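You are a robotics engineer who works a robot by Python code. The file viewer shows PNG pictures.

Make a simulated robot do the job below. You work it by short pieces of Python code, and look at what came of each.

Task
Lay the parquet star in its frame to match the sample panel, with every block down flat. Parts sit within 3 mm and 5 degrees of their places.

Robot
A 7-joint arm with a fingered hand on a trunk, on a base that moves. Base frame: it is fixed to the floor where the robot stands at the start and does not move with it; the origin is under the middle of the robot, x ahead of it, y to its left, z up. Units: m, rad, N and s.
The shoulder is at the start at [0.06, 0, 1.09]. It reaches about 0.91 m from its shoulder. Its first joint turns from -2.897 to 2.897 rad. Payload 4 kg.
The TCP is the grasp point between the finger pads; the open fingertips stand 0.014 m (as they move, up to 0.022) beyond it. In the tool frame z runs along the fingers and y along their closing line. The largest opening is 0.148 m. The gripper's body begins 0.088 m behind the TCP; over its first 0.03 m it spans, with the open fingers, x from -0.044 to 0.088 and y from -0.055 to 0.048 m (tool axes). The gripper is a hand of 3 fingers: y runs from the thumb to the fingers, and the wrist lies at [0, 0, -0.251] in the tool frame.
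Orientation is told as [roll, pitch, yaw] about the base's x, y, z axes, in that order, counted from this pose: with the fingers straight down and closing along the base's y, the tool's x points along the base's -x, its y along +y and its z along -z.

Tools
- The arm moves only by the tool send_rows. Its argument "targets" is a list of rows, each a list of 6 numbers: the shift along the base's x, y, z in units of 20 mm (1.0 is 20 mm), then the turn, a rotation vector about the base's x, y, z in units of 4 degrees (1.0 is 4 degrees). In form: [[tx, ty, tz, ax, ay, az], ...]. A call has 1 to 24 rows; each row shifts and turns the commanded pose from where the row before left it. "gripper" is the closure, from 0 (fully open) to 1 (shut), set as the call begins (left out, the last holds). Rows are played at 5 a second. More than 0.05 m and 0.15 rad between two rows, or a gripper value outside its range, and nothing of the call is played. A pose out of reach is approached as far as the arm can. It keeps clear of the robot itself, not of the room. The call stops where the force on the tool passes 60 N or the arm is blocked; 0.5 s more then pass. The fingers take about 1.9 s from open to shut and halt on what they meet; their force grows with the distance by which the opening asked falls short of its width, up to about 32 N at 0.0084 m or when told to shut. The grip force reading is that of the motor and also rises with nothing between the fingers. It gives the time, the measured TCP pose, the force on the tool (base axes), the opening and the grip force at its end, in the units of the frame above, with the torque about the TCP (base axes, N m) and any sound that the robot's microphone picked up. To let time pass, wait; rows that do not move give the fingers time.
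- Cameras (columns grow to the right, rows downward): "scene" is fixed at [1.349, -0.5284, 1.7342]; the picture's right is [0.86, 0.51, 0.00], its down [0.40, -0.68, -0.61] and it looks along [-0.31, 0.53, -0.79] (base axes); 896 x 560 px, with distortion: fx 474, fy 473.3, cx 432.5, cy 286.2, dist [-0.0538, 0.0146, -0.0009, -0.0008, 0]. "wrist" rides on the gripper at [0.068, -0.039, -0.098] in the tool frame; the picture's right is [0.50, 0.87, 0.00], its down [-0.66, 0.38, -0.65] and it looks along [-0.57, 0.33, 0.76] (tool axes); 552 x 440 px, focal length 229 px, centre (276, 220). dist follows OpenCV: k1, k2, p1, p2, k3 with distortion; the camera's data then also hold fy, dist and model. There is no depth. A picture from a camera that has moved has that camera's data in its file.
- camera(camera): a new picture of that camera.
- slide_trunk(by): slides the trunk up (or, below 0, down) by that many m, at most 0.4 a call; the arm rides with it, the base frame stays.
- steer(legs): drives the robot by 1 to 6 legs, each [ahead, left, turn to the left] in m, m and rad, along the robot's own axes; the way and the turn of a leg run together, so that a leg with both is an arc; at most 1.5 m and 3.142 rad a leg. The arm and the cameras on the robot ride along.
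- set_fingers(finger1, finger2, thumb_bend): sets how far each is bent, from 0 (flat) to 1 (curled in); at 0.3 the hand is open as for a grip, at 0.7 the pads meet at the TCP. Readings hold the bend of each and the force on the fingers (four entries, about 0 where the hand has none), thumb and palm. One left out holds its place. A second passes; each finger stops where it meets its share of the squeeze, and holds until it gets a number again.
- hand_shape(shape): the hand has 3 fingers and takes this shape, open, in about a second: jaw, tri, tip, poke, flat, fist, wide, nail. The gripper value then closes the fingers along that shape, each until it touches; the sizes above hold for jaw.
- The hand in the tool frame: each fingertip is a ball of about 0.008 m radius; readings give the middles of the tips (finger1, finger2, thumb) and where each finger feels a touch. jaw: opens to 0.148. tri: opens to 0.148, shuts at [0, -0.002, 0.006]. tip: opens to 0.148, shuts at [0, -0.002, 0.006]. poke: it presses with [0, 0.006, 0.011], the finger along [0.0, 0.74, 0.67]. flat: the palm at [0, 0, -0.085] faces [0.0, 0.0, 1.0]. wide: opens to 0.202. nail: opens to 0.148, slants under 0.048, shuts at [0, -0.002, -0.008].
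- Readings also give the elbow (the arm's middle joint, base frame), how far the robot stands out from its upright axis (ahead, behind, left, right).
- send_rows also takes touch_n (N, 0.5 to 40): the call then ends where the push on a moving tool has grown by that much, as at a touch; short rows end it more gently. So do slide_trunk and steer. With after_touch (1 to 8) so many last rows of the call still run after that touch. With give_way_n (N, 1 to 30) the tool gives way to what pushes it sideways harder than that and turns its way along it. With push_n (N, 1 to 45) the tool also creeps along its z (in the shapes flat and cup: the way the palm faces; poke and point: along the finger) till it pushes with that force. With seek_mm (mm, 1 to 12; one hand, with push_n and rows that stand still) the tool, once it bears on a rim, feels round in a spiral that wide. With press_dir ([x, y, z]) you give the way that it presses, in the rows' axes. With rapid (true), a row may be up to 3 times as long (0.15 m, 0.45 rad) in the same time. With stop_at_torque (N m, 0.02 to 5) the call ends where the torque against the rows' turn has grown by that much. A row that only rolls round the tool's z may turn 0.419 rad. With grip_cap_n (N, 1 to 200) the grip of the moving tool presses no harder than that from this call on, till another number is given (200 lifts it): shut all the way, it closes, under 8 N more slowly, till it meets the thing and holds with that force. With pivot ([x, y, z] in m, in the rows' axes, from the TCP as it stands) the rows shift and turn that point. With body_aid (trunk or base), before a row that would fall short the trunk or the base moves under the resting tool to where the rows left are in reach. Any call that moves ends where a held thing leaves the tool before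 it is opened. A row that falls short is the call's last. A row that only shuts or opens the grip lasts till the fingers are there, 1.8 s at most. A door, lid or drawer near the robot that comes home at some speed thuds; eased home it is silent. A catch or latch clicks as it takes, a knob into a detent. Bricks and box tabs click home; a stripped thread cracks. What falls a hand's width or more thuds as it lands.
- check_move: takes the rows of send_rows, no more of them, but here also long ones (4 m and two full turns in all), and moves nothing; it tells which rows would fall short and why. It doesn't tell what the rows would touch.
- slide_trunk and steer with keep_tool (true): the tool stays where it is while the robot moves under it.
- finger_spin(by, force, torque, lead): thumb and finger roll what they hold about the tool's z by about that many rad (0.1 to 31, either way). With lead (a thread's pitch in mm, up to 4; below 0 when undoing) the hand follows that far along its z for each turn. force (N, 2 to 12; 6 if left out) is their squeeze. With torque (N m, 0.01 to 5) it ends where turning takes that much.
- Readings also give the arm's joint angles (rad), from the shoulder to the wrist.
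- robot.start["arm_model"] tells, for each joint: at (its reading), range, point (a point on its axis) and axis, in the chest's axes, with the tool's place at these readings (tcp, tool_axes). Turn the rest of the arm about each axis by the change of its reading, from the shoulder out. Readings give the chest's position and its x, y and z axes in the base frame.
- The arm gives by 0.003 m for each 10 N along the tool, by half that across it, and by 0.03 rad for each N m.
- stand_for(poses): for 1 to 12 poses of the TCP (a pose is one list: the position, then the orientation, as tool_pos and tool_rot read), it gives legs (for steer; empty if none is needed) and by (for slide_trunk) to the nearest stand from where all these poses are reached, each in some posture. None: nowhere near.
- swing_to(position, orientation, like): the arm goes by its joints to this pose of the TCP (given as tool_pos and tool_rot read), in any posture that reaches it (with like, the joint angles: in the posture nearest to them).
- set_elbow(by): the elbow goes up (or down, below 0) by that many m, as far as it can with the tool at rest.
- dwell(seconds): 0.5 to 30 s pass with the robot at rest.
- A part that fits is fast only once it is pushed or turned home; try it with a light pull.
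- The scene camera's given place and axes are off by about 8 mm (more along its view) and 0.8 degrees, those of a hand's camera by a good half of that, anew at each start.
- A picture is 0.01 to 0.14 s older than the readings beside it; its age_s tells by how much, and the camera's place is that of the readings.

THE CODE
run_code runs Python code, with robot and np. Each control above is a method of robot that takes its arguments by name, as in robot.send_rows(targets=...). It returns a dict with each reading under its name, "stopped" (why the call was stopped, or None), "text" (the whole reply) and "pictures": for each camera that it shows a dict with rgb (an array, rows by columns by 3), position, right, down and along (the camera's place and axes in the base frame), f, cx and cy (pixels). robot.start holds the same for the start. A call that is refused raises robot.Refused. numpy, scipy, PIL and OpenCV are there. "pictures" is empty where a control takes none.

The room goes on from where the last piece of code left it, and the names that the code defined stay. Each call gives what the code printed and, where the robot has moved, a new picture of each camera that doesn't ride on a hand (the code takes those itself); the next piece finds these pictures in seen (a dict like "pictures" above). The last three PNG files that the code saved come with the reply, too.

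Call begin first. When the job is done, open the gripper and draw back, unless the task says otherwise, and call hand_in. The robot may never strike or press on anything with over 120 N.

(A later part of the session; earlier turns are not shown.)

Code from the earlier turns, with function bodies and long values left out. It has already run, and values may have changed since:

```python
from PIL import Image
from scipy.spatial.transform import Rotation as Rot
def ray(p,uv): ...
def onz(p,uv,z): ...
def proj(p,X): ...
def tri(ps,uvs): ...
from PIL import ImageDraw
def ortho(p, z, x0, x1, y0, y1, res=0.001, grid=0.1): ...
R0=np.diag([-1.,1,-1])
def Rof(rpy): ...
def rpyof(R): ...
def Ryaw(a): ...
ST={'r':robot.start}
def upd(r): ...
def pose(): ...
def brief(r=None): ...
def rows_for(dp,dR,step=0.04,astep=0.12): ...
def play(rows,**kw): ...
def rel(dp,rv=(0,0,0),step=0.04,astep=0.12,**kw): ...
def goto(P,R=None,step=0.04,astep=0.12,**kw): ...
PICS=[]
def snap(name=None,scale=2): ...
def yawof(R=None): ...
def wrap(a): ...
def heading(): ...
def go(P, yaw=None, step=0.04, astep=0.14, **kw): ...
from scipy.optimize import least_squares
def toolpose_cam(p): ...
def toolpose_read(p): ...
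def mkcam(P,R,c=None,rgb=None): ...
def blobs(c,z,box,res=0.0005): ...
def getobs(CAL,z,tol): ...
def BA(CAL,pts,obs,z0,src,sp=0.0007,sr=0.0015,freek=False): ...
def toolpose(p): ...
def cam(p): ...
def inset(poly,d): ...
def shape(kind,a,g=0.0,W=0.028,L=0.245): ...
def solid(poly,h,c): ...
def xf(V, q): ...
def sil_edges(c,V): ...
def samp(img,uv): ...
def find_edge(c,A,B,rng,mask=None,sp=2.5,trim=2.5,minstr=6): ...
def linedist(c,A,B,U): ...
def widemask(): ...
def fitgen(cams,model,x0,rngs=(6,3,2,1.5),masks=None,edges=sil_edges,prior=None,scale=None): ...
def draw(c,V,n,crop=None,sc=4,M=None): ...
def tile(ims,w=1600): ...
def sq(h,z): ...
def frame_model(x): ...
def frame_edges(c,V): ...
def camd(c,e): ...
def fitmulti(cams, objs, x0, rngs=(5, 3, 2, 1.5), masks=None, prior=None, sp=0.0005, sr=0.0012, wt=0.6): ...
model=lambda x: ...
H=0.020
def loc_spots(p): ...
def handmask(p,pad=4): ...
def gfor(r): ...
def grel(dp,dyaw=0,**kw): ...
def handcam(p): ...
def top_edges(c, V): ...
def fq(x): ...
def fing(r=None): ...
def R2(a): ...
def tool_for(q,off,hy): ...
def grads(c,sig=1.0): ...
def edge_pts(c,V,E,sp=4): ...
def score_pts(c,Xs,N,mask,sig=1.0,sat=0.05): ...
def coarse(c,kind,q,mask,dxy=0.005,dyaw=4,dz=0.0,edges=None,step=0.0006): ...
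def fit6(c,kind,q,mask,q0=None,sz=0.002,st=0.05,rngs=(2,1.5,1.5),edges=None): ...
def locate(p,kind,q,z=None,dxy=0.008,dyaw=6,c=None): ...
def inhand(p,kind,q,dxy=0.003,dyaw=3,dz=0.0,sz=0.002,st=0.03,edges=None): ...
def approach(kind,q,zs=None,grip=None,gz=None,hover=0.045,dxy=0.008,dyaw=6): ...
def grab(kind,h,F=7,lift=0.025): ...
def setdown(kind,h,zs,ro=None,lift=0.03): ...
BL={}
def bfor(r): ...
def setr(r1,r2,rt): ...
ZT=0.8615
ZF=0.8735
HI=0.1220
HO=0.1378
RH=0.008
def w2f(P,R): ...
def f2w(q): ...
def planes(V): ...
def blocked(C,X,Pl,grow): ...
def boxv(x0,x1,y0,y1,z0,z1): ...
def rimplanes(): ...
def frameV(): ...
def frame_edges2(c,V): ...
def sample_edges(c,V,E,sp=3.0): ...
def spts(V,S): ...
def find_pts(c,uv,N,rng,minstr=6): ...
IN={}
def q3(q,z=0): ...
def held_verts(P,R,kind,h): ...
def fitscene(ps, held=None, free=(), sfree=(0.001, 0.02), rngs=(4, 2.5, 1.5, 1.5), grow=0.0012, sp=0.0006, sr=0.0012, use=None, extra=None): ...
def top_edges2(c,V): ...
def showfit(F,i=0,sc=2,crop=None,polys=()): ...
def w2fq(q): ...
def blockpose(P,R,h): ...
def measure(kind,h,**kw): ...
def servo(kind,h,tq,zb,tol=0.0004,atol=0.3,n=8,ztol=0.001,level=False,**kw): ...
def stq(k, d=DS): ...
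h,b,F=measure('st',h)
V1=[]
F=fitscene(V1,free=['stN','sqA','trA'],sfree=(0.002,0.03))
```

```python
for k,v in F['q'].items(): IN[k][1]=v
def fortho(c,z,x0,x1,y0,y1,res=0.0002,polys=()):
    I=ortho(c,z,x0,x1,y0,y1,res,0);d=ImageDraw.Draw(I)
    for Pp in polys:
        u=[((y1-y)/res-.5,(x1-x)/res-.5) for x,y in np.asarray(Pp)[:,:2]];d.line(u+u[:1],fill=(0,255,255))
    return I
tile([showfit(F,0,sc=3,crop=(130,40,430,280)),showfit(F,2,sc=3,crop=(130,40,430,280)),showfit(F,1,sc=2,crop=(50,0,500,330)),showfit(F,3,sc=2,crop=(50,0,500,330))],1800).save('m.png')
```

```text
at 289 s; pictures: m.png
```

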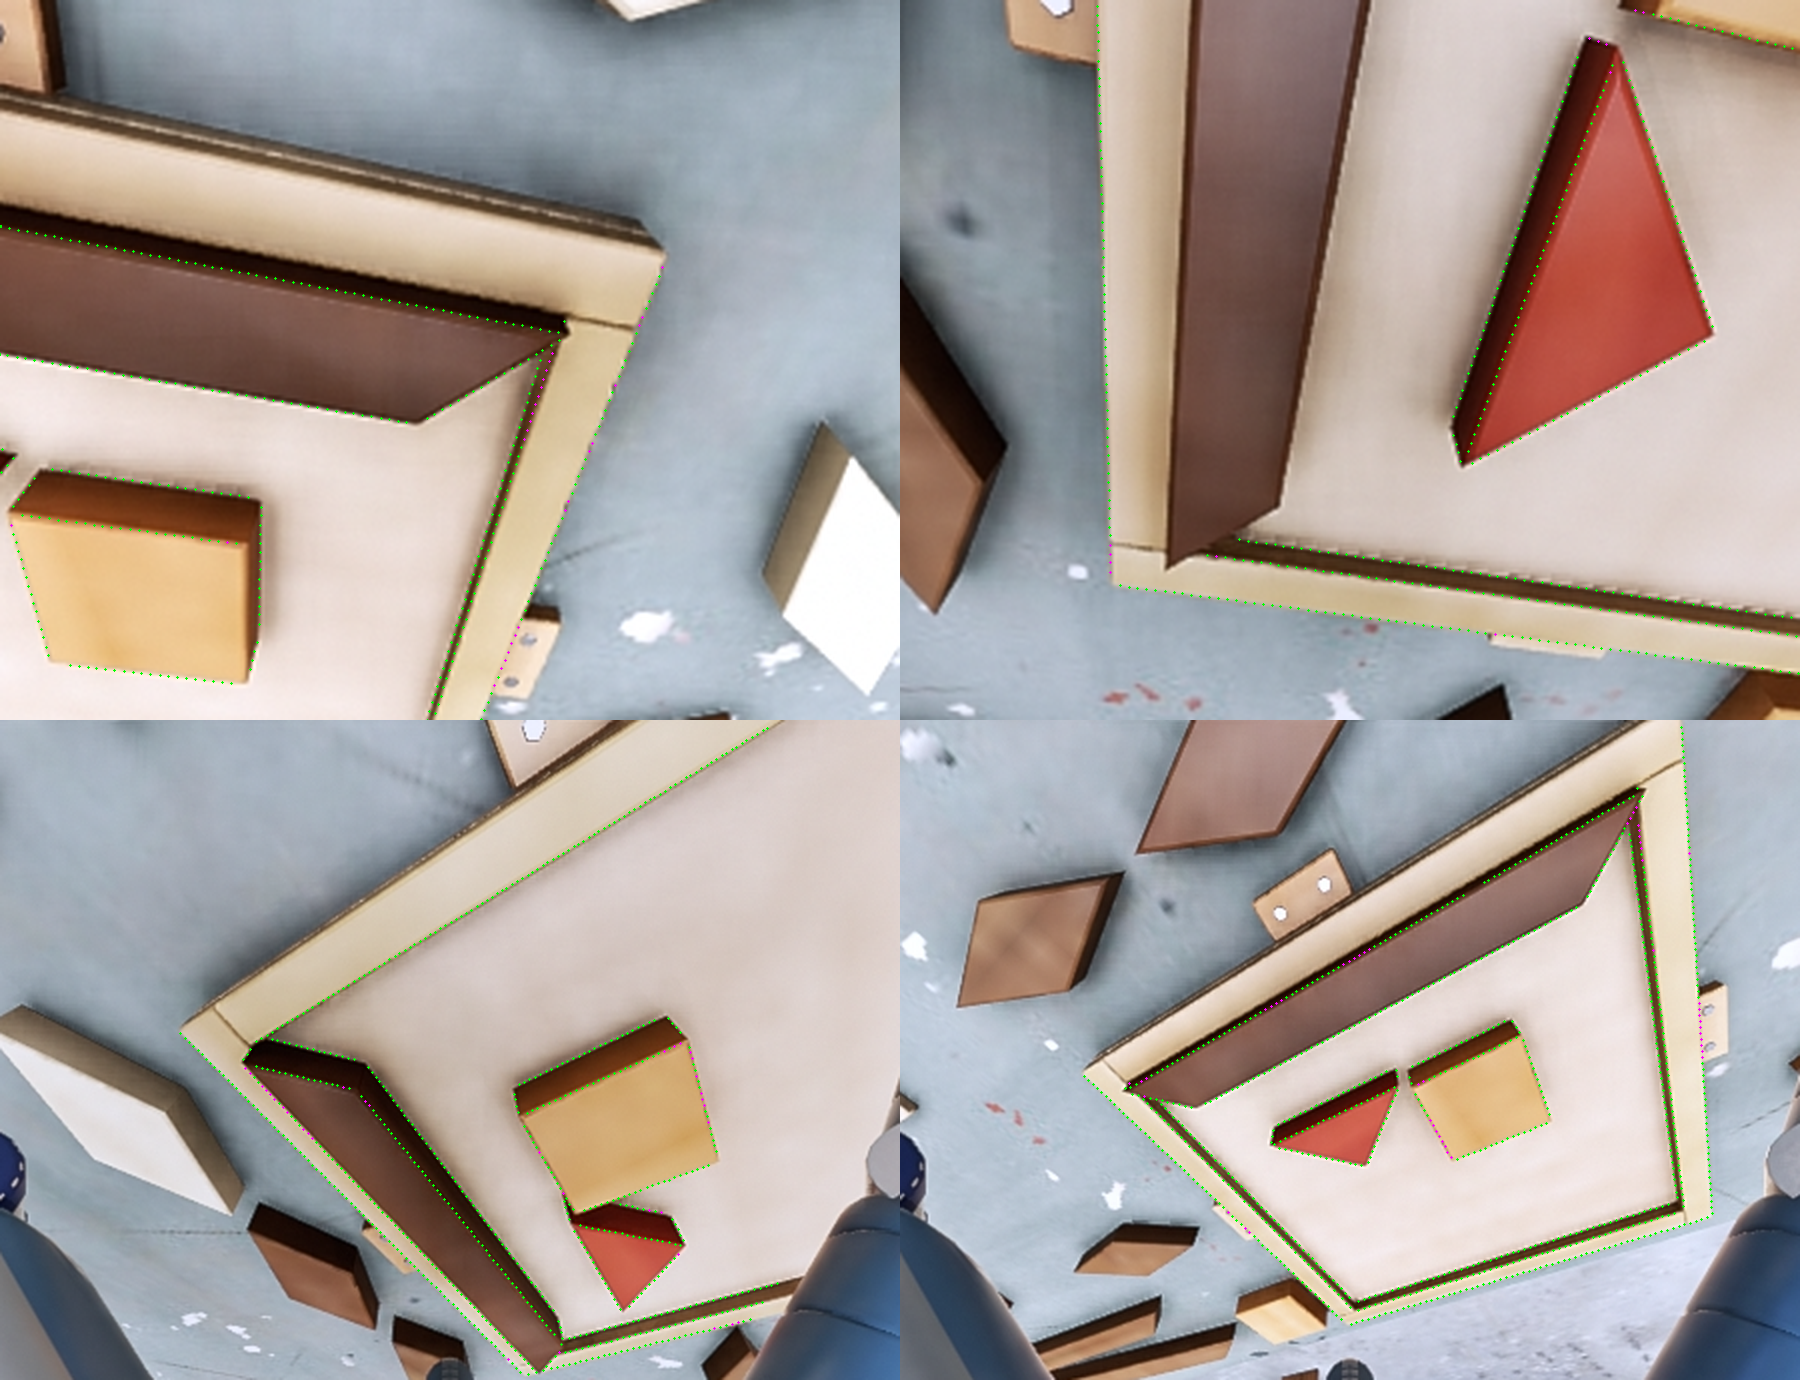

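```python
go([0.80,0.155,1.08],np.radians(-60));brief()
r=upd(robot.steer(legs=[[-0.15,0,0],[0,1.15,0]]));print(r['stopped'],r['robot x, y, heading'],r['stands out'])
rel([0,0,0],[0,np.radians(-25),0]);snap('w.png')
```

```text
t 291.1 pos [0.7994, 0.1535, 1.0814] rot [ -0.1  -0.1 -59.9] F [0.3, -1.0, -0.6] w 0.201 gf 0.1 stop None
None [0.1904, 1.2768, 0.013] [0.556, 0.345, 0.327, 0.322]
at 301 s; pictures: scene, w.png
```

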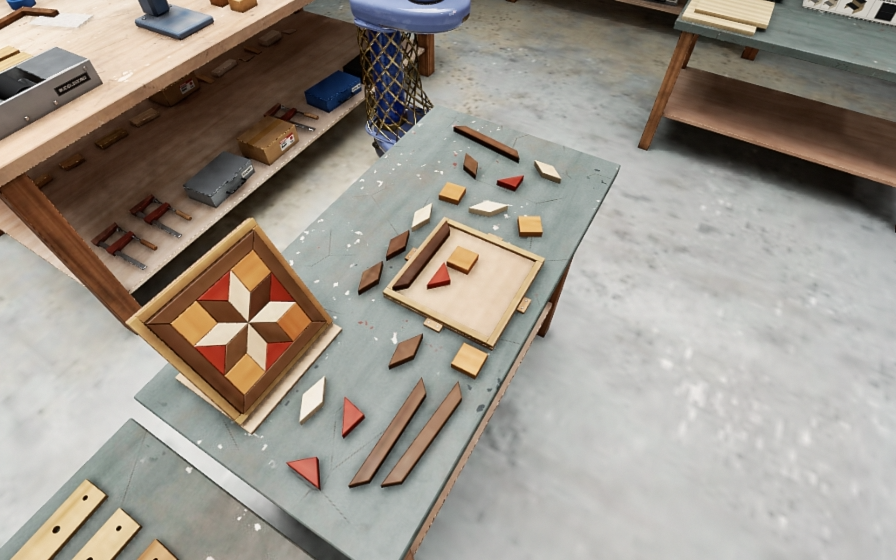

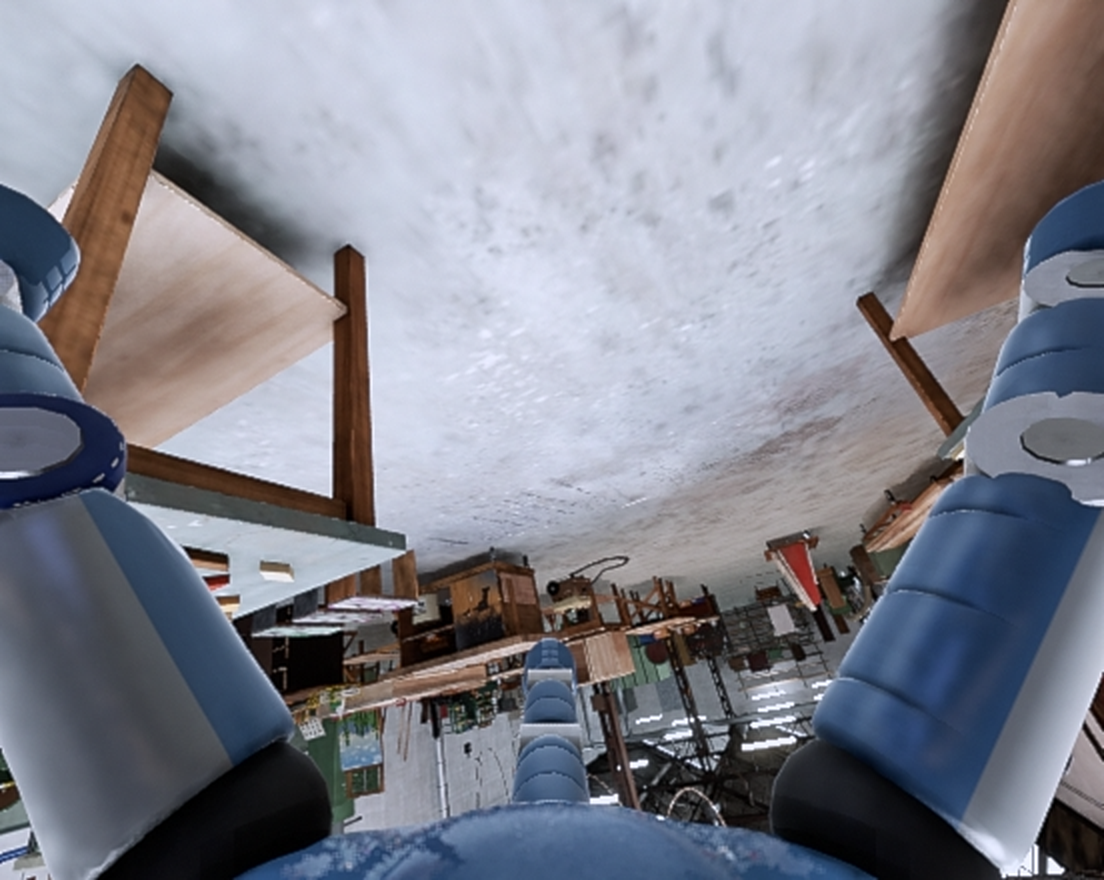

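```python
rel([0,0,0],[0,np.radians(25),0])
r=upd(robot.steer(legs=[[0.8,0,0],[0.8,0,0],[0,0,-np.pi/2-0.013]]));print(r['stopped'],r['robot x, y, heading'],r['stands out'])
snap('w1.png')
if not r['stopped']:
    bx,by,hd=r['robot x, y, heading']
    r=upd(robot.steer(legs=[[by-0.35,0,0],[0,0,float(wrap(np.pi-hd))]]));print(r['stopped'],r['robot x, y, heading'],r['stands out'])
snap('w.png');brief()
```

```text
None [1.801, 1.2849, -1.581] [0.555, 0.334, 0.328, 0.318]
None [1.7983, 0.3573, -3.112] [0.555, 0.321, 0.328, 0.322]
t 328.1 pos [1.3533, 0.3446, 1.0799] rot [-1.000e-01 -1.000e-01  1.212e+02] F [-0.8, -0.3, -0.5] w 0.201 gf 0.0 stop None
at 328 s; pictures: scene, w1.png, w.png
```

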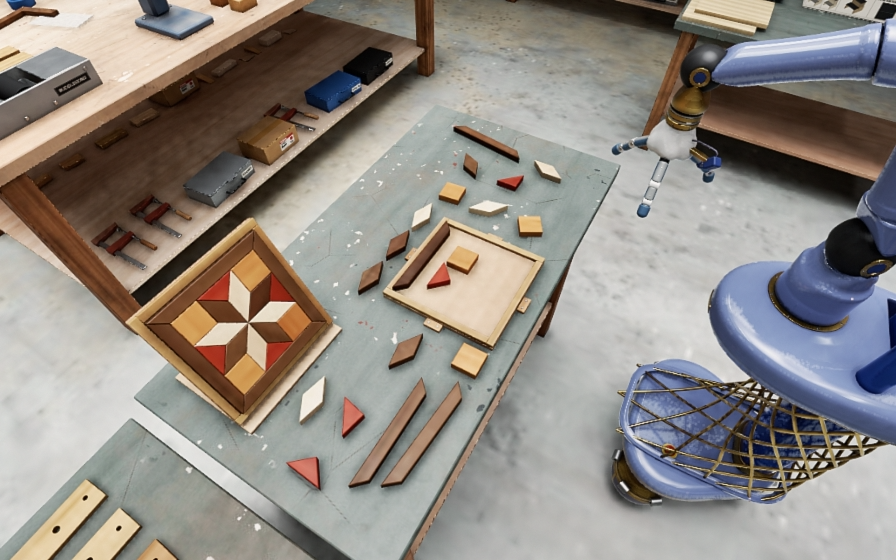

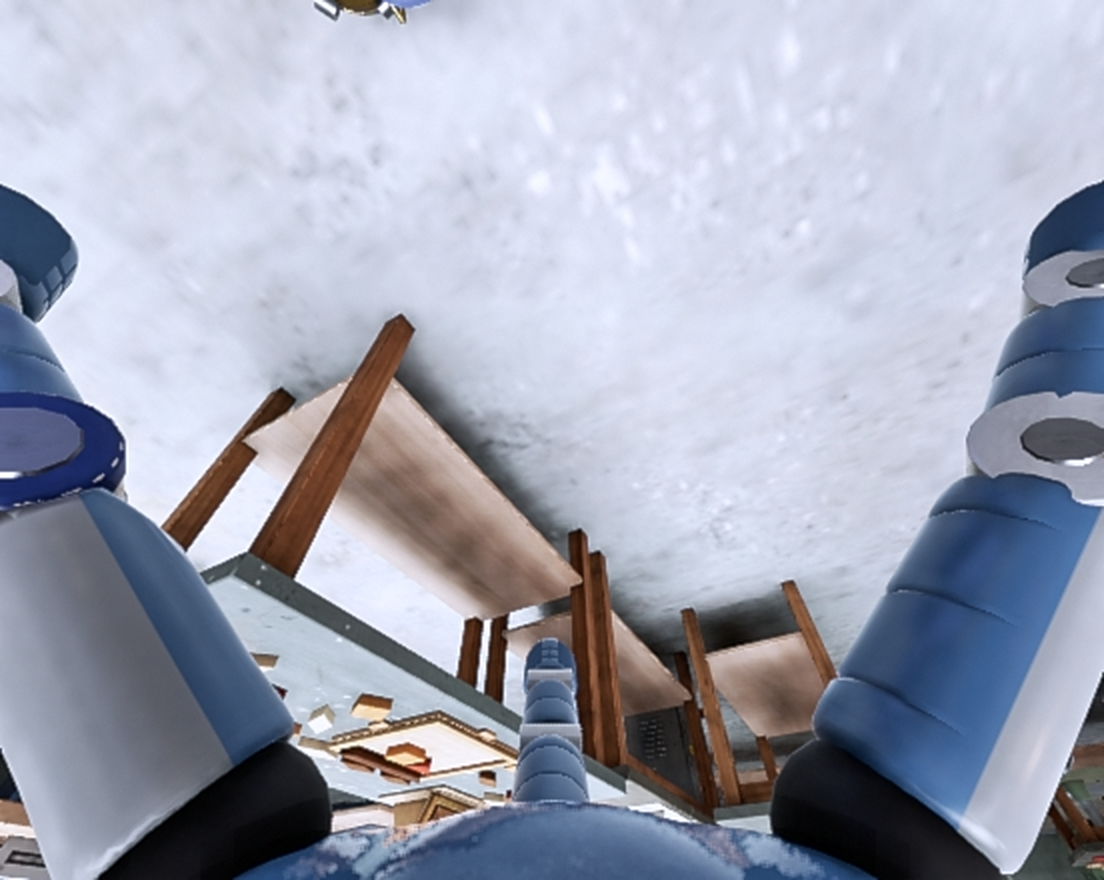

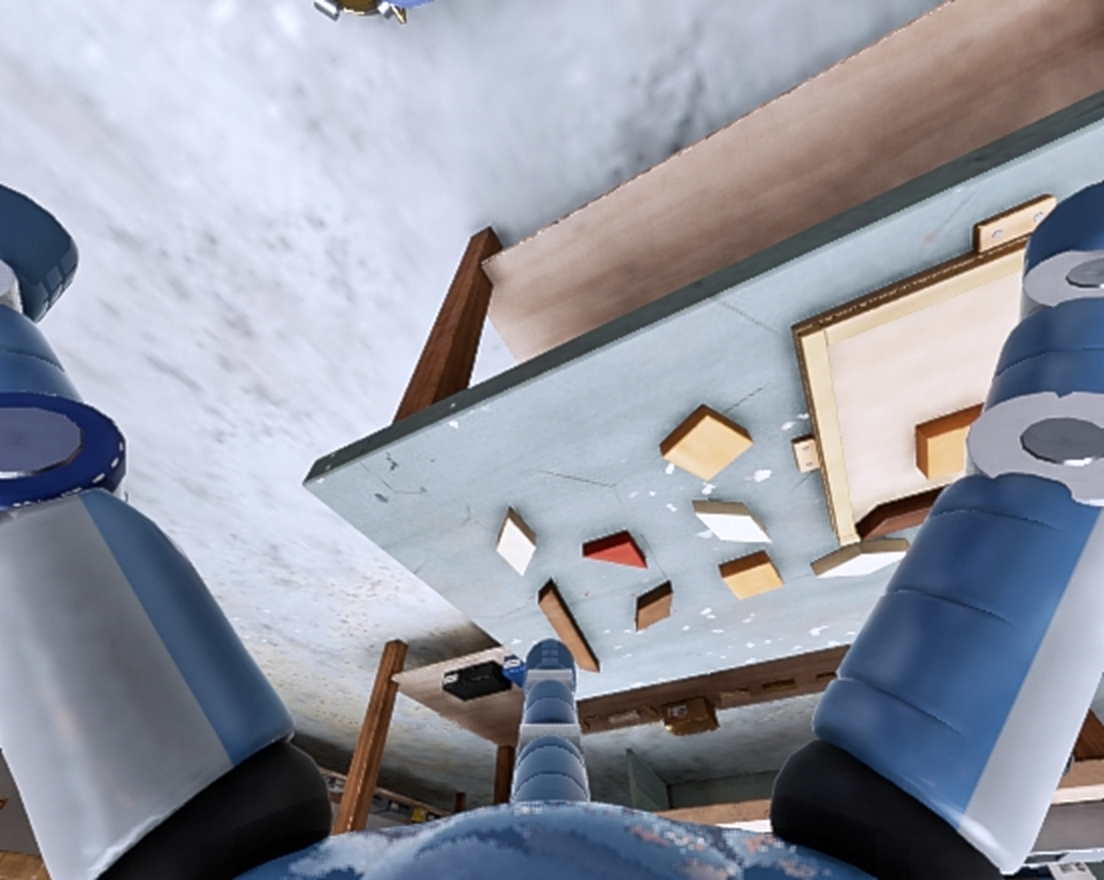

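```python
c=cam(PICS[-1]);print(onz(c,[(152,242),(300,176),(500,81)],ZT),onz(c,[(300,100),(420,30)],0.2))
def drive(x,y,hd=np.pi):
    for it in range(2):
        bx,by,h_=ST['r']['robot x, y, heading'];legs=[]
        if abs(wrap(hd-h_))>0.02: legs.append([0,0,float(wrap(hd-h_))]);h_=hd
        d=R2(-h_)@np.array([x-bx,y-by])
        if np.linalg.norm(d)>0.012: legs.append([float(d[0]),float(d[1]),0])
        if not legs: break
        r=upd(robot.steer(legs=legs))
        if r['stopped']: print('STOP',r['stopped']);break
    print('base',ST['r']['robot x, y, heading'])
drive(1.62,0.15);drive(1.545,0.15)
go([1.12,0.10,1.04],np.radians(120));p=snap('w.png')
F=fitscene([p],rngs=(8,5,3,1.5),sp=0.003,sr=0.003);print(F['info'],np.round(F['e']*1e3,1))
```

```text
[[1.25347034 0.67595319 0.8615    ]
 [1.24776832 0.35770047 0.8615    ]
 [1.25027967 0.09272693 0.8615    ]] [[ 1.1826799   0.32592582  0.2       ]
 [ 1.18488567 -0.10912114  0.2       ]]
base [1.6237, 0.1492, 3.139]
base [1.5439, 0.149, 3.132]
(0.18, 794, 0.97) [[-0.1  1.   0.8 -2.2  0.8  1.3]]
at 333 s; pictures: scene, w.png
```

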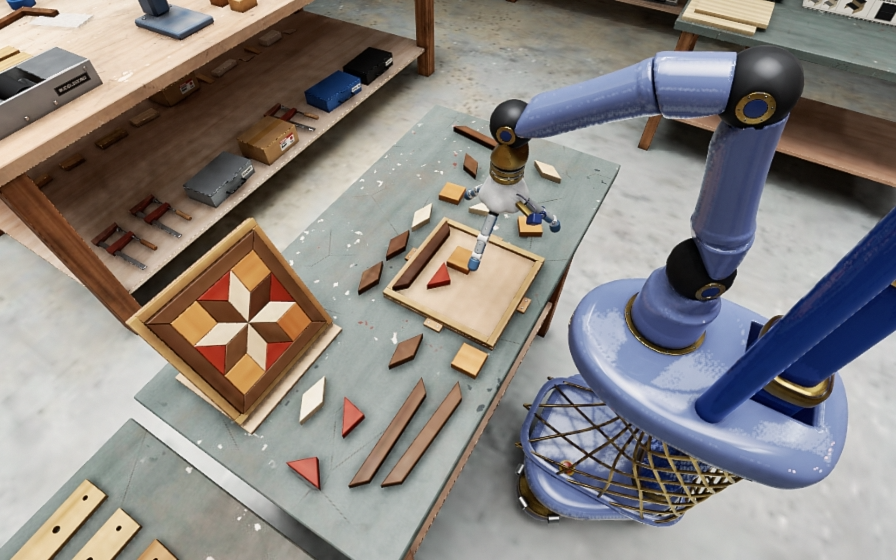

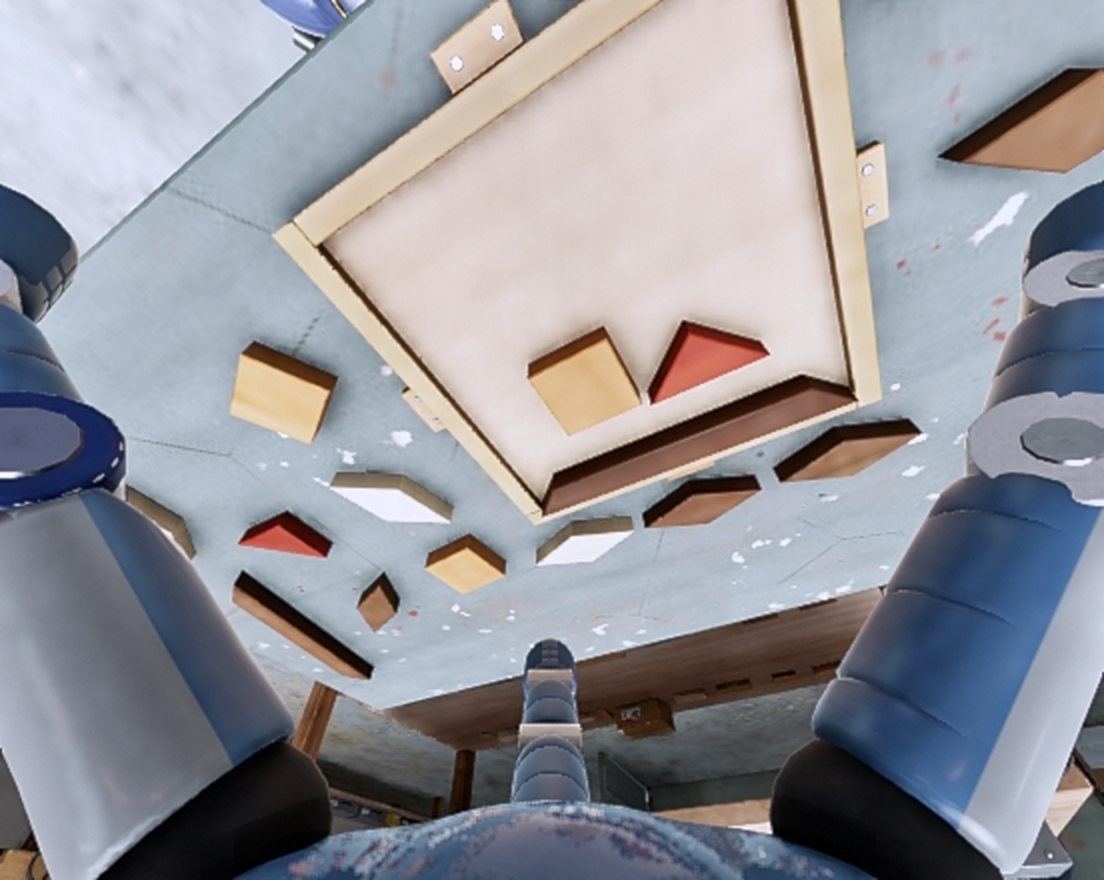

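```python
V2=[p]
for P,yw in [([1.06,0.088,0.99],0),([1.15,0.17,0.925],-40),([1.14,0.0,0.925],-10),([0.98,0.0,0.925],150),([1.14,0.0,0.925],200),([0.98,0.17,0.925],100),([1.06,0.088,0.99],200),([1.06,0.088,0.93],60)]:
    r=go(P,np.radians(yw));V2.append(snap())
SV=[]
for P,yw in [([1.08,0.40,1.05],90),([1.00,0.46,1.0],90),([1.13,-0.12,1.05],170),([1.13,-0.25,1.03],150)]:
    r=go(P,np.radians(yw));brief();SV.append(snap())
tile([ortho(cam(SV[0]),ZT+H,0.72,1.22,0.22,0.68,0.0006,0.05),ortho(cam(SV[3]),ZT+H,0.85,1.25,-0.48,-0.03,0.0006,0.05)]).save('o.png')
Image.fromarray(SV[3]['rgb']).resize((1104,880),Image.LANCZOS).save('w.png')
```

```text
t 358.2 pos [1.078, 0.3977, 1.0492] rot [ 0.3  0.3 90.1] F [-0.7, -1.2, 0.6] w 0.201 gf 0.1 stop None
t 359.3 pos [1.0022, 0.4625, 0.999] rot [-0.4  0.  90.1] F [1.1, -0.1, -0.1] w 0.201 gf 0.0 stop None
t 362.7 pos [1.1302, -0.1196, 1.055] rot [ 1.000e-01 -4.000e-01  1.699e+02] F [-0.3, -0.1, 0.4] w 0.201 gf 0.1 stop None
t 364.0 pos [1.1303, -0.2509, 1.0281] rot [ -0.2   0.2 150. ] F [0.1, 0.1, 0.6] w 0.201 gf 0.1 stop None
at 364 s; pictures: scene, o.png, w.png
```

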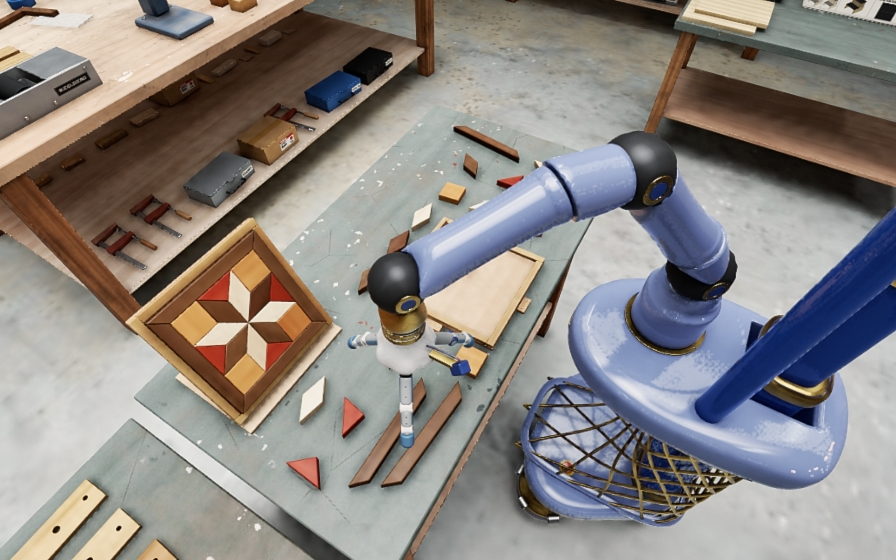

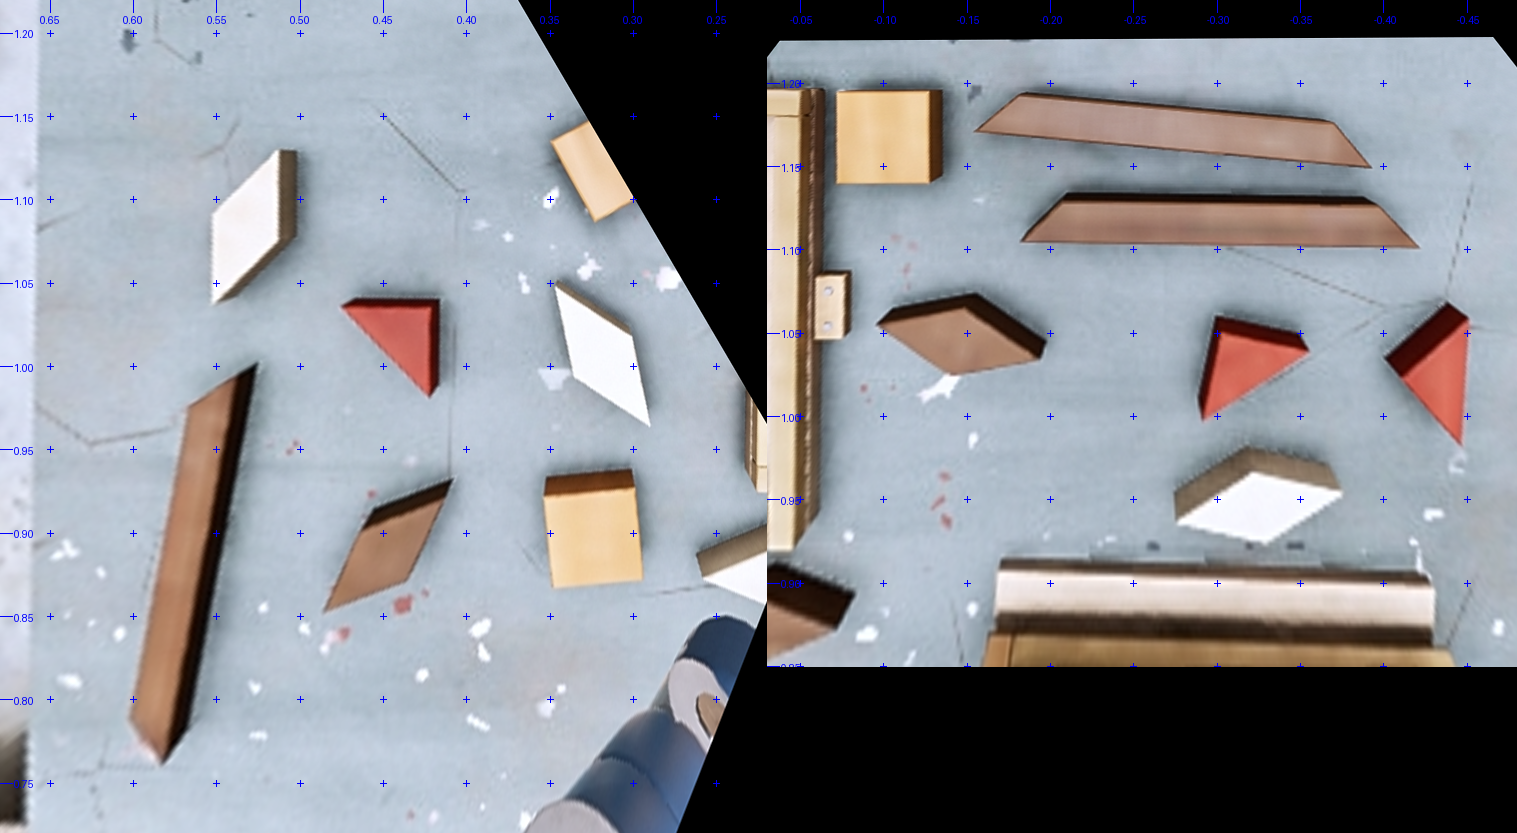

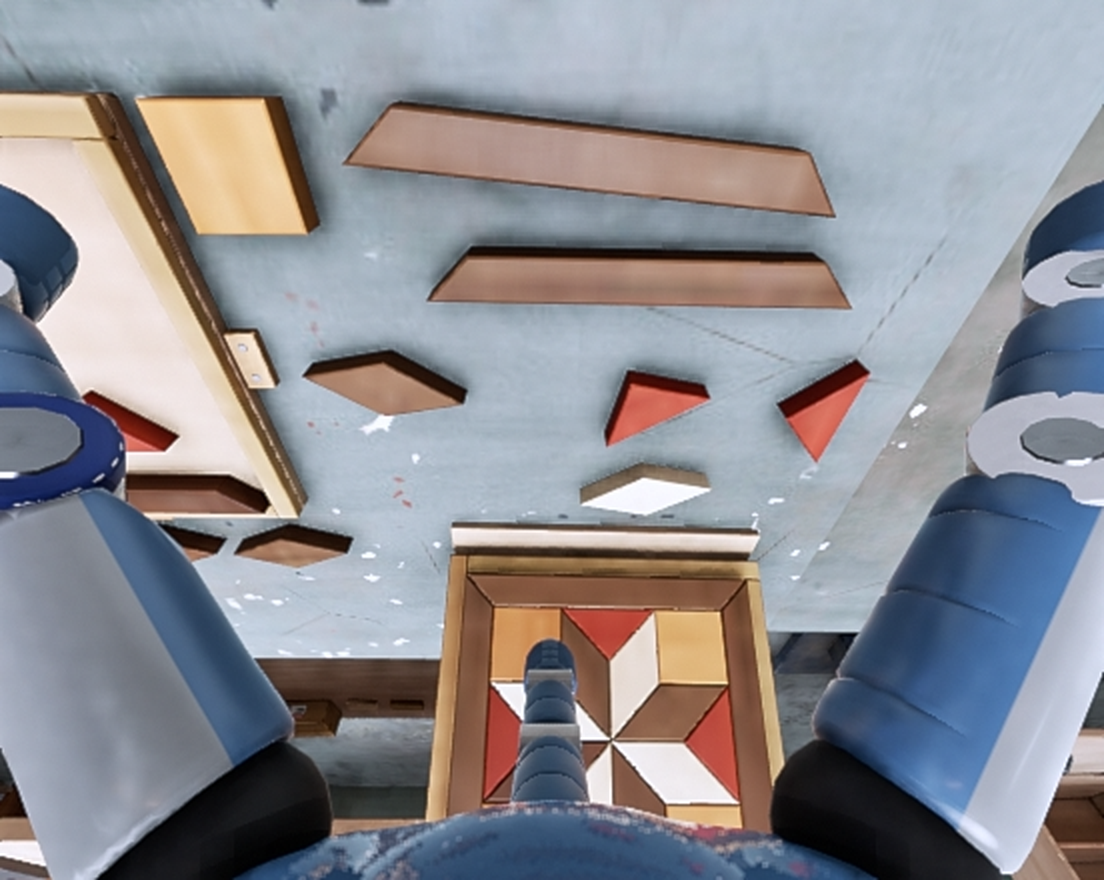

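```python
F=fitscene(V2,free=['stN','sqA','trA'],sfree=(0.002,0.03));print(F['info'],{k:np.round(v*[1e3,1e3,57.3],2) for k,v in F['q'].items()});print(np.round(F['e']*1e3,1))
for k,v in F['q'].items(): IN[k][1]=v
# refit sizes on the same edge points
M=F['M'];n=len(V2);TP=F['tp'];TP0=[w2f(*toolpose(p)) for p in V2]
def dimverts(y):
    hi_t,ho,rh,hi_f,asq,atr,W,L,hh,cw,chh=y[:11]
    def sol(poly): m=len(poly);return np.vstack([np.c_[poly,np.zeros(m)],np.c_[poly,np.full(m,hh-chh)],np.c_[inset(poly,cw),np.full(m,hh)]])
    return {'frame':np.vstack([sq(hi_t,rh),sq(ho,rh),sq(hi_f,0)]),'sqA':xf(sol(shape('sq',asq)),q3(y[11:14])),'trA':xf(sol(shape('tr',atr)),q3(y[14:17])),'stN':xf(sol(shape('st',0,0,W,L)),q3(y[17:20]))}
def f(y):
    Vs=dimverts(y);e=y[24:].reshape(n,6);g=y[20:24]
    cs=[mkcam(TP0[i][0]+e[i,:3]+g[:3]+g[3]*np.array([-TP0[i][0][1],TP0[i][0][0],0]),Rot.from_rotvec(e[i,3:]+[0,0,g[3]]).as_matrix()@TP0[i][1]) for i in range(n)]
    r=np.concatenate([((proj(cs[i],spts(Vs[k],S))-U)*S[:,3:]).sum(1) for i,k,S,U in M]);r=np.sign(r)*.35*np.sqrt(np.log1p((r/.35)**2))/0.8
    return np.r_[r,(e[:,:3]/0.0006).ravel(),(e[:,3:]/0.0012).ravel(),(y[8]-0.02)/0.0002,(y[9:11]-0.0015)/0.0005]
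y0=np.r_[HI,HO,RH,HI,0.0548,0.0547,0.0251,0.2407,0.02,0.0015,0.0015,IN['sqA'][1],IN['trA'][1],IN['stN'][1],np.zeros(4),F['e'].ravel()]
s=least_squares(f,y0,x_scale='jac',max_nfev=20);sd=np.sqrt(np.diag(np.linalg.pinv(s.jac.T@s.jac)))
for nm,v,e in zip('hi_top ho rh hi_floor asq atr W L h cw ch sqx sqy sqa trx try tra stx sty sta gx gy gz gyaw'.split(),s.x,sd): print(nm,round(v*1e3,2),'+-',round(e*1e3,2))
G0={'stB':('st',[0.872,0.571,np.radians(-9.5+180)],0),'dlB':('di',[1.084,0.533,np.radians(-23)],0),'trB':('tr',[1.021,0.437,np.radians(-45)],0),'dlC':('di',[1.006,0.318,np.radians(34)],0),'ddC':('di',[0.889,0.450,np.radians(-45)],0),'sqB':('sq',[0.897,0.325,np.radians(5)],0),
    'sqD':('sq',[1.168,-0.100,0.0],3),'stC':('st',[1.173,-0.274,np.radians(-95.5)],3),'stD':('st',[1.116,-0.302,np.radians(-91)],3),'ddD':('di',[1.045,-0.146,np.radians(-101)],3),'trC':('tr',[1.035,-0.313,np.radians(-57)],3),'trD':('tr',[1.024,-0.433,np.radians(-3)],3),'dlD':('di',[0.945,-0.325,np.radians(-80)],3)}
ims=[]
for k,(kind,q,vi) in G0.items():
    x,info,im=locate(SV[vi],kind,q,dxy=0.007,dyaw=4 if kind=='st' else 7);print(k,np.round(x[[0,1,3]],4),round(np.degrees(x[2]),1),info);BL[k]=(kind,list(x[:3]),ZT);ims.append(im.resize((im.width*2//3,im.height*2//3)))
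tile(ims).save('m.png')
```

```text
(0.15, 6931, 0.94) {'stN': array([-108.93,    0.87,  -89.86]), 'sqA': array([ -27.49,   33.65, -179.27]), 'trA': array([-42.25, -37.66, -89.72])}
[[-0.2  0.3  0.7  0.5  0.4  1.2]
 [-0.1 -0.2 -0.6  0.1  1.7  0.5]
 [-0.5 -0.   0.5  0.3  0.2 -0.3]
 [-1.3 -0.3  0.6 -0.2  1.8 -0.6]
 [-0.1 -0.3  0.9 -0.3 -0.7 -0.1]
 [-0.4 -0.3 -0.4 -0.7 -0.4 -0.4]
 [-0.1 -0.9 -0.3 -0.1  0.9  0.4]
 [-0.7  0.1 -0.6  0.9  0.3  1. ]
 [-0.5 -0.5 -0.  -1.6  1.2  0.6]]
hi_top 122.0 +- 0.24
ho 137.54 +- 0.27
rh 8.26 +- 0.09
hi_floor 121.98 +- 0.24
asq 55.34 +- 0.12
atr 54.66 +- 0.14
W 24.97 +- 0.07
L 241.04 +- 0.54
h 19.84 +- 0.16
cw 2.18 +- 0.23
ch 1.79 +- 0.17
sqx -27.53 +- 0.08
sqy 33.83 +- 0.09
sqa -3127.9 +- 1.47
trx -42.35 +- 0.1
try -37.63 +- 0.1
tra -1565.77 +- 1.34
stx -109.1 +- 0.22
sty 0.79 +- 0.13
sta -1569.26 +- 0.56
gx -0.51 +- 0.21
gy -0.25 +- 0.21
gz -0.04 +- 0.41
gyaw 0.4 +- 0.48
stB [ 8.682e-01  5.763e-01 -5.000e-04] 169.2 (0.14, 115, 0.9, 0.74)
dlB [1.0836e+00 5.3320e-01 8.0000e-04] -22.6 (0.27, 82, 0.99, 0.79)
trB [ 1.0188  0.4424 -0.    ] -40.3 (0.51, 38, 0.5, 0.34)
dlC [1.0063 0.3182 0.0024] 34.3 (0.24, 105, 0.94, 0.75)
ddC [8.853e-01 4.502e-01 4.000e-04] -47.3 (0.14, 55, 0.96, 0.81)
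sqB [8.959e-01 3.237e-01 4.000e-04] 5.5 (0.13, 92, 0.96, 0.78)
sqD [ 1.1667e+00 -9.8800e-02 -1.0000e-04] 0.3 (0.3, 127, 0.76, 0.86)
stC [ 1.1731e+00 -2.7500e-01 -8.0000e-04] -95.2 (0.15, 202, 0.58, 0.78)
stD [ 1.1153 -0.3023  0.0015] -90.8 (0.12, 244, 0.99, 0.85)
ddD [ 1.0434e+00 -1.4380e-01  3.0000e-04] -102.2 (0.12, 95, 0.98, 0.88)
trC [ 1.0299e+00 -3.1540e-01 -4.0000e-04] -56.9 (0.12, 78, 1.0, 0.86)
trD [ 1.0198e+00 -4.3430e-01 -1.0000e-04] -3.8 (0.17, 68, 0.96, 0.87)
dlD [ 9.445e-01 -3.254e-01  6.000e-04] -79.2 (0.28, 73, 0.71, 0.76)
at 364 s; pictures: m.png
```

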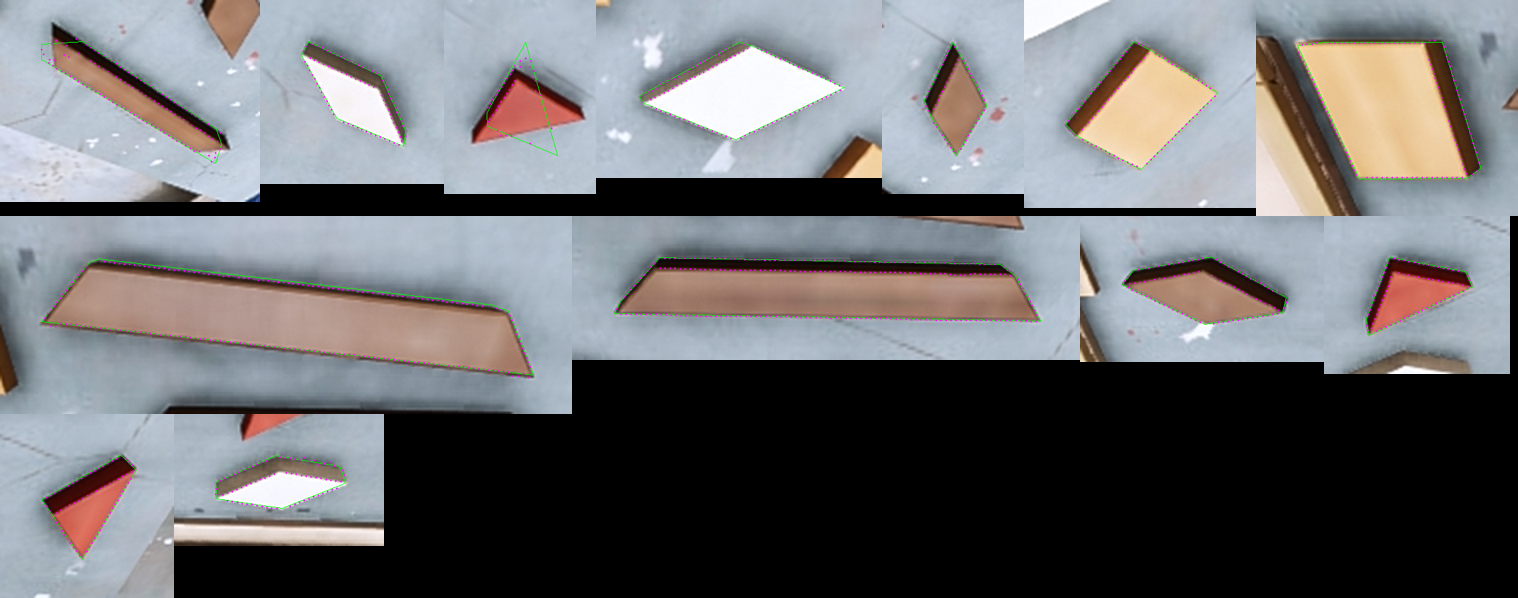

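```python
CH=0.002;HO=0.13755;RH=0.0082;FW=np.array([1.0610,0.08825,-0.0139])
POLY={'sq':shape('sq',0.05525),'di':shape('di',0.05485),'tr':shape('tr',0.05465),'st':shape('st',0,0,0.0250,0.2410)}
SOL={k:solid(v,H,CH) for k,v in POLY.items()}
for k,kind,q,p in [('stB','st',[0.872,0.572,np.radians(-10.8)],SV[0]),('trB','tr',[1.021,0.437,np.radians(-135)],SV[0]),('sqC','sq',[1.124,0.312,np.radians(29)],V2[0])]:
    x,info,im=locate(p,kind,q,dxy=0.008,dyaw=3 if kind=='st' else 7);print(k,np.round(x[[0,1,3]],4),round(np.degrees(x[2]),1),info);BL[k]=(kind,list(x[:3]),ZT)
# tilt bias of the in-hand fit on blocks that stood on the table
for i,p in enumerate(PICS):
    r=p['r']
    if r['shape']=='tri' and r['tool_pos'][2]<0.887 and r['grip_force']<0.5:
        P=np.array(r['tool_pos'])
        for kind,xy,q in [('tr',(0.716,0.278),[0,0,-0.0225,0]),('sq',(0.693,0.431),[0,0.003,-0.0225,0]),('di',(0.813,0.315),[0,-0.0025,-0.0225,0]),('di',(0.796,0.034),[0,-0.0025,-0.0225,0]),('di',(0.778,0.18),[0,-0.0025,-0.0225,0]),('st',(0.707,0),[0,-0.0065,-0.023,0])]:
            if np.linalg.norm(P[:2]-xy)<0.008 and P[2]>0.881:
                q[2]=ZT-toolpose(p)[0][2];h_,info,im=inhand(p,kind,q,dxy=0.004,dyaw=2);print(i,kind,fq(h_),info,round(q[2]*1e3,1))
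```

```text
stB [ 8.788e-01  5.743e-01 -1.000e-04] -10.7 (0.09, 124, 1.0, 0.88)
trB [ 1.0188e+00  4.3880e-01 -1.0000e-04] -135.6 (0.06, 80, 1.0, 0.86)
sqC [ 1.1247e+00  3.1240e-01 -3.0000e-04] 29.2 (0.13, 69, 0.94, 0.76)
62 tr xyz [ -1.31  -0.27 -22.  ] yaw,rx,ry [-0.07  0.13 -0.27] (0.1, 170, 0.89, 0.84) -21.4
69 sq xyz [ -5.27  -0.06 -21.48] yaw,rx,ry [-0.05  0.52  1.84] (0.15, 179, 0.72, 0.57) -21.1
77 sq xyz [  0.34   4.24 -22.64] yaw,rx,ry [-0.16  0.32 -0.45] (0.06, 171, 0.99, 0.78) -23.4
85 di xyz [  1.56  -3.66 -19.94] yaw,rx,ry [-0.06 -0.19  0.24] (0.1, 173, 0.9, 0.83) -20.2
86 di xyz [  0.04  -1.88 -23.12] yaw,rx,ry [-0.   -0.06  0.16] (0.12, 174, 0.86, 0.83) -24.1
94 di xyz [ -0.75  -3.36 -23.41] yaw,rx,ry [0.4  0.7  0.18] (0.11, 180, 0.85, 0.83) -23.6
95 di xyz [  0.15  -2.13 -22.01] yaw,rx,ry [0.39 0.63 0.21] (0.11, 174, 0.82, 0.81) -23.1
102 di xyz [  0.13  -1.84 -21.09] yaw,rx,ry [-0.14  1.38 -0.51] (0.13, 173, 0.92, 0.74) -21.1
103 di xyz [  1.24  -0.75 -23.32] yaw,rx,ry [-0.12  1.46 -0.56] (0.12, 172, 0.96, 0.73) -24.0
114 st xyz [  2.09  -4.13 -20.63] yaw,rx,ry [-0.13 -0.2   0.71] (0.09, 411, 0.96, 0.76) -21.0
115 st xyz [-2.000e-02 -6.520e+00 -2.247e+01] yaw,rx,ry [-0.14 -0.41  0.73] (0.1, 410, 0.97, 0.76) -23.3
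at 364 s; pictures: none, as the robot has not moved
```

```python
GRIP={'tr':((0,-0.0005),0.0,0.033),'sq':((0,0.0035),0.0,0.048),'di':((0,-0.002),0.0,0.039),'st':((0,-0.0065),0.0,0.036)}
SHUT={'st':[(0.0265,0.0265),(0.022,0.0215)],'di':[(0.031,0.031),(0.028,0.028)],'tr':[(0.025,0.025),(0.0215,0.0215)],'sq':[(0.0415,0.033),(0.0375,0.029)]}
ZT=0.8618;ZC=0.936
def inhand2(p,kind,h,occl=True,rngs=(2.5,1.5,1.5),sxy=0.0015,sz=0.001,st=0.012,ref=None):
    c=handcam(p);m=handmask(p,2);x=np.array(h,float);ref=x.copy() if ref is None else ref;P,R=w2f(*toolpose(p));Rh=R@R0.T
    PL=(rimplanes()+[planes(xf(SOL[k_],q3(q_))) for k_,q_ in IN.values()]) if occl else [];C=Rh@c['position']+P
    for rng in rngs:
        V=xf(SOL[kind],x);S=sample_edges(c,V,top_edges(c,V),2.5);X=spts(V,S);uv=proj(c,X)
        ok=~m[np.round(uv[:,1]).astype(int),np.round(uv[:,0]).astype(int)]
        for Pl in PL: ok&=~blocked(C,X@Rh.T+P,Pl,0.0022)
        S=S[ok];U,g=find_pts(c,uv[ok],S[:,3:],rng);S=S[g];U=U[g]
        raw=lambda x:((proj(c,spts(xf(SOL[kind],x),S))-U)*S[:,3:]).sum(1)
        def f(x):
            r=raw(x);return np.r_[np.sign(r)*.3*np.sqrt(np.log1p((r/.3)**2))/0.6,(x[:2]-ref[:2])/sxy,(x[2]-ref[2])/sz,(x[4:]-ref[4:])/st]
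        x=least_squares(f,x,x_scale='jac',max_nfev=20).x
    r=raw(x);return x,(round(float(np.median(np.abs(r))),2),len(r),round(float((np.abs(r)<0.5).mean()),2)),(S,U,r)
def measure(kind,h,**kw):
    p=snap();h,info,pts=inhand2(p,kind,h)
    F=fitscene([p],(kind,h),**kw);b=blockpose(*F['tp'][0],h);F['hinfo']=info;F['M'].append((0,'held',pts[0],pts[1]));F['rr'].append(pts[2])
    return h,b,F
def grab2(kind,h,fmin=4.5):
    for rf,rt in SHUT[kind]: r=setr(rf,rf,rt)
    for it in range(3):
        ff=r['finger forces']
        if ff[4]>=fmin*(0.8 if kind=='sq' else 1) and min(ff[:2])>1.8: break
        rf-=0.001;rt-=0.001;r=setr(rf,rf,rt)
    print('  grip',round(rf,4),round(rt,4),r['finger forces'])
    h1,info,i1=inhand(snap(),kind,h,dxy=0.004,dyaw=3,st=0.01);print('  shut',fq(h1),info)
    r=rel([0,0,0.012],step=0.004)
    h2,info,i2=inhand(snap(),kind,h1,dxy=0.002,dyaw=2,st=0.02);print('  lifted',fq(h2),info,r['finger forces'])
    ok=info[3]>0.52 and info[2]>0.65 and abs(h2[2]-h[2])<0.002 and min(r['finger forces'][:2])>1 and np.abs(h2[4:]).max()<0.07
    return h2,ok,[i1,i2]
def pick(name,flip=0,gz=0.0228):
    kind,q,zs=BL[name];q=list(q);q[2]+=flip
    h,ims=approach(kind,q,zs,gz=gz,dxy=0.005,dyaw=2 if kind=='st' else 4)
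    if h is None: return None,ims
    h,ok,i2=grab2(kind,h);ims+=i2
    if not ok: print('GRIP DOUBTFUL');return None,ims
    IN.pop(name,None);rel([0,0,ZC-pose()[0][2]],step=0.015)
    return h,ims
def carry(kind,h,tq,zb=0.030):
    w=f2w(tq);xy,yaw=tool_for(w,h[:2],h[3])
    go([*xy,ZC],yaw,step=0.03,astep=0.12);r=go([*xy,ZF+zb-h[2]],yaw,step=0.005)
    h,info,im=inhand(snap(),kind,h,dxy=0.002,dyaw=2,st=0.012,sz=0.001);print('  carried',fq(h),info,r['joint angles'])
    return h,info,im
go([1.15,-0.26,0.96],np.radians(200))
h,ims=pick('stC')
if h is not None:
    h,info,im=carry('st',h,stq(3,0.1085))
    h,b,F,ok=servo('st',h,stq(3,0.1085),0.0235,tol=0.0005,atol=0.2)
    showfit(F,sc=3).save('m.png')
else: tile(ims).save('m.png')
```

```text
found xyz [1172.67 -276.12    1.92] yaw,rx,ry [-95.19] (0.04, 260, 0.96, 0.75)
  pre xyz [  0.27  -6.96 -22.43] yaw,rx,ry [ 0.15 -0.11  0.07] (0.08, 418, 0.94, 0.75)
  grip 0.022 0.0215 [3.0, 3.3, 0.0, 0.0, 7.0, 0.0]
  shut xyz [  0.17  -6.19 -23.38] yaw,rx,ry [ 0.26 -0.69  0.3 ] (0.09, 356, 0.92, 0.67)
  lifted xyz [  0.32  -6.1  -23.98] yaw,rx,ry [ 0.19 -0.58 -0.17] (0.11, 361, 0.94, 0.69) [3.1, 3.4, 0.0, 0.0, 6.7, 0.0]
STOP: stopped in row 3: the held thing left the tool; the commanded pose is now the measured one
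  carried xyz [  0.82  -8.93 -22.9 ] yaw,rx,ry [ 2.25 -0.97 -0.19] (0.62, 121, 0.44, 0.41) [-0.749, 0.529, -0.482, 1.827, 0.316, 0.859, 1.695]
  err [ 1.97 -1.59 11.21] yaw 2.32 tilt [-1.3  0.1] (0.24, 476, 0.93) (0.48, 109, 0.52) F [-0.1, 0.6, -0.6]
  err [-0.13  2.37  0.52] yaw 0.93 tilt [-1.4  1.1] (0.22, 512, 0.88) (0.15, 141, 0.75) F [-0.1, 0.3, -0.2]
  err [-1.01 -0.15  0.38] yaw 0.89 tilt [-1.6  1.5] (0.24, 475, 0.88) (0.04, 127, 0.8) F [0.3, -0.6, -0.9]
  err [ 0.79 -0.41  2.1 ] yaw 1.03 tilt [-2.   2.4] (0.2, 470, 0.87) (0.05, 128, 0.82) F [0.4, -0.4, -0.3]
  err [-0.93  0.14 -0.42] yaw 1.1 tilt [-2.2  3. ] (0.22, 471, 0.87) (0.05, 133, 0.83) F [0.5, 0.3, -0.4]
  err [ 0.55  1.57 -0.1 ] yaw 0.44 tilt [-2.2  3.4] (0.21, 513, 0.89) (0.5, 122, 0.49) F [-0.6, -0.7, 0.6]
  err [ 0.52 -0.62 -0.47] yaw -1.08 tilt [-1.8  3. ] (0.21, 493, 0.88) (0.66, 129, 0.38) F [1.0, -0.4, -0.6]
  err [ 0.36 -0.54 -0.19] yaw -1.01 tilt [-1.8  2.7] (0.21, 496, 0.87) (0.66, 122, 0.39) F [-0.2, -0.3, 0.4]
at 390 s; pictures: scene, m.png
```

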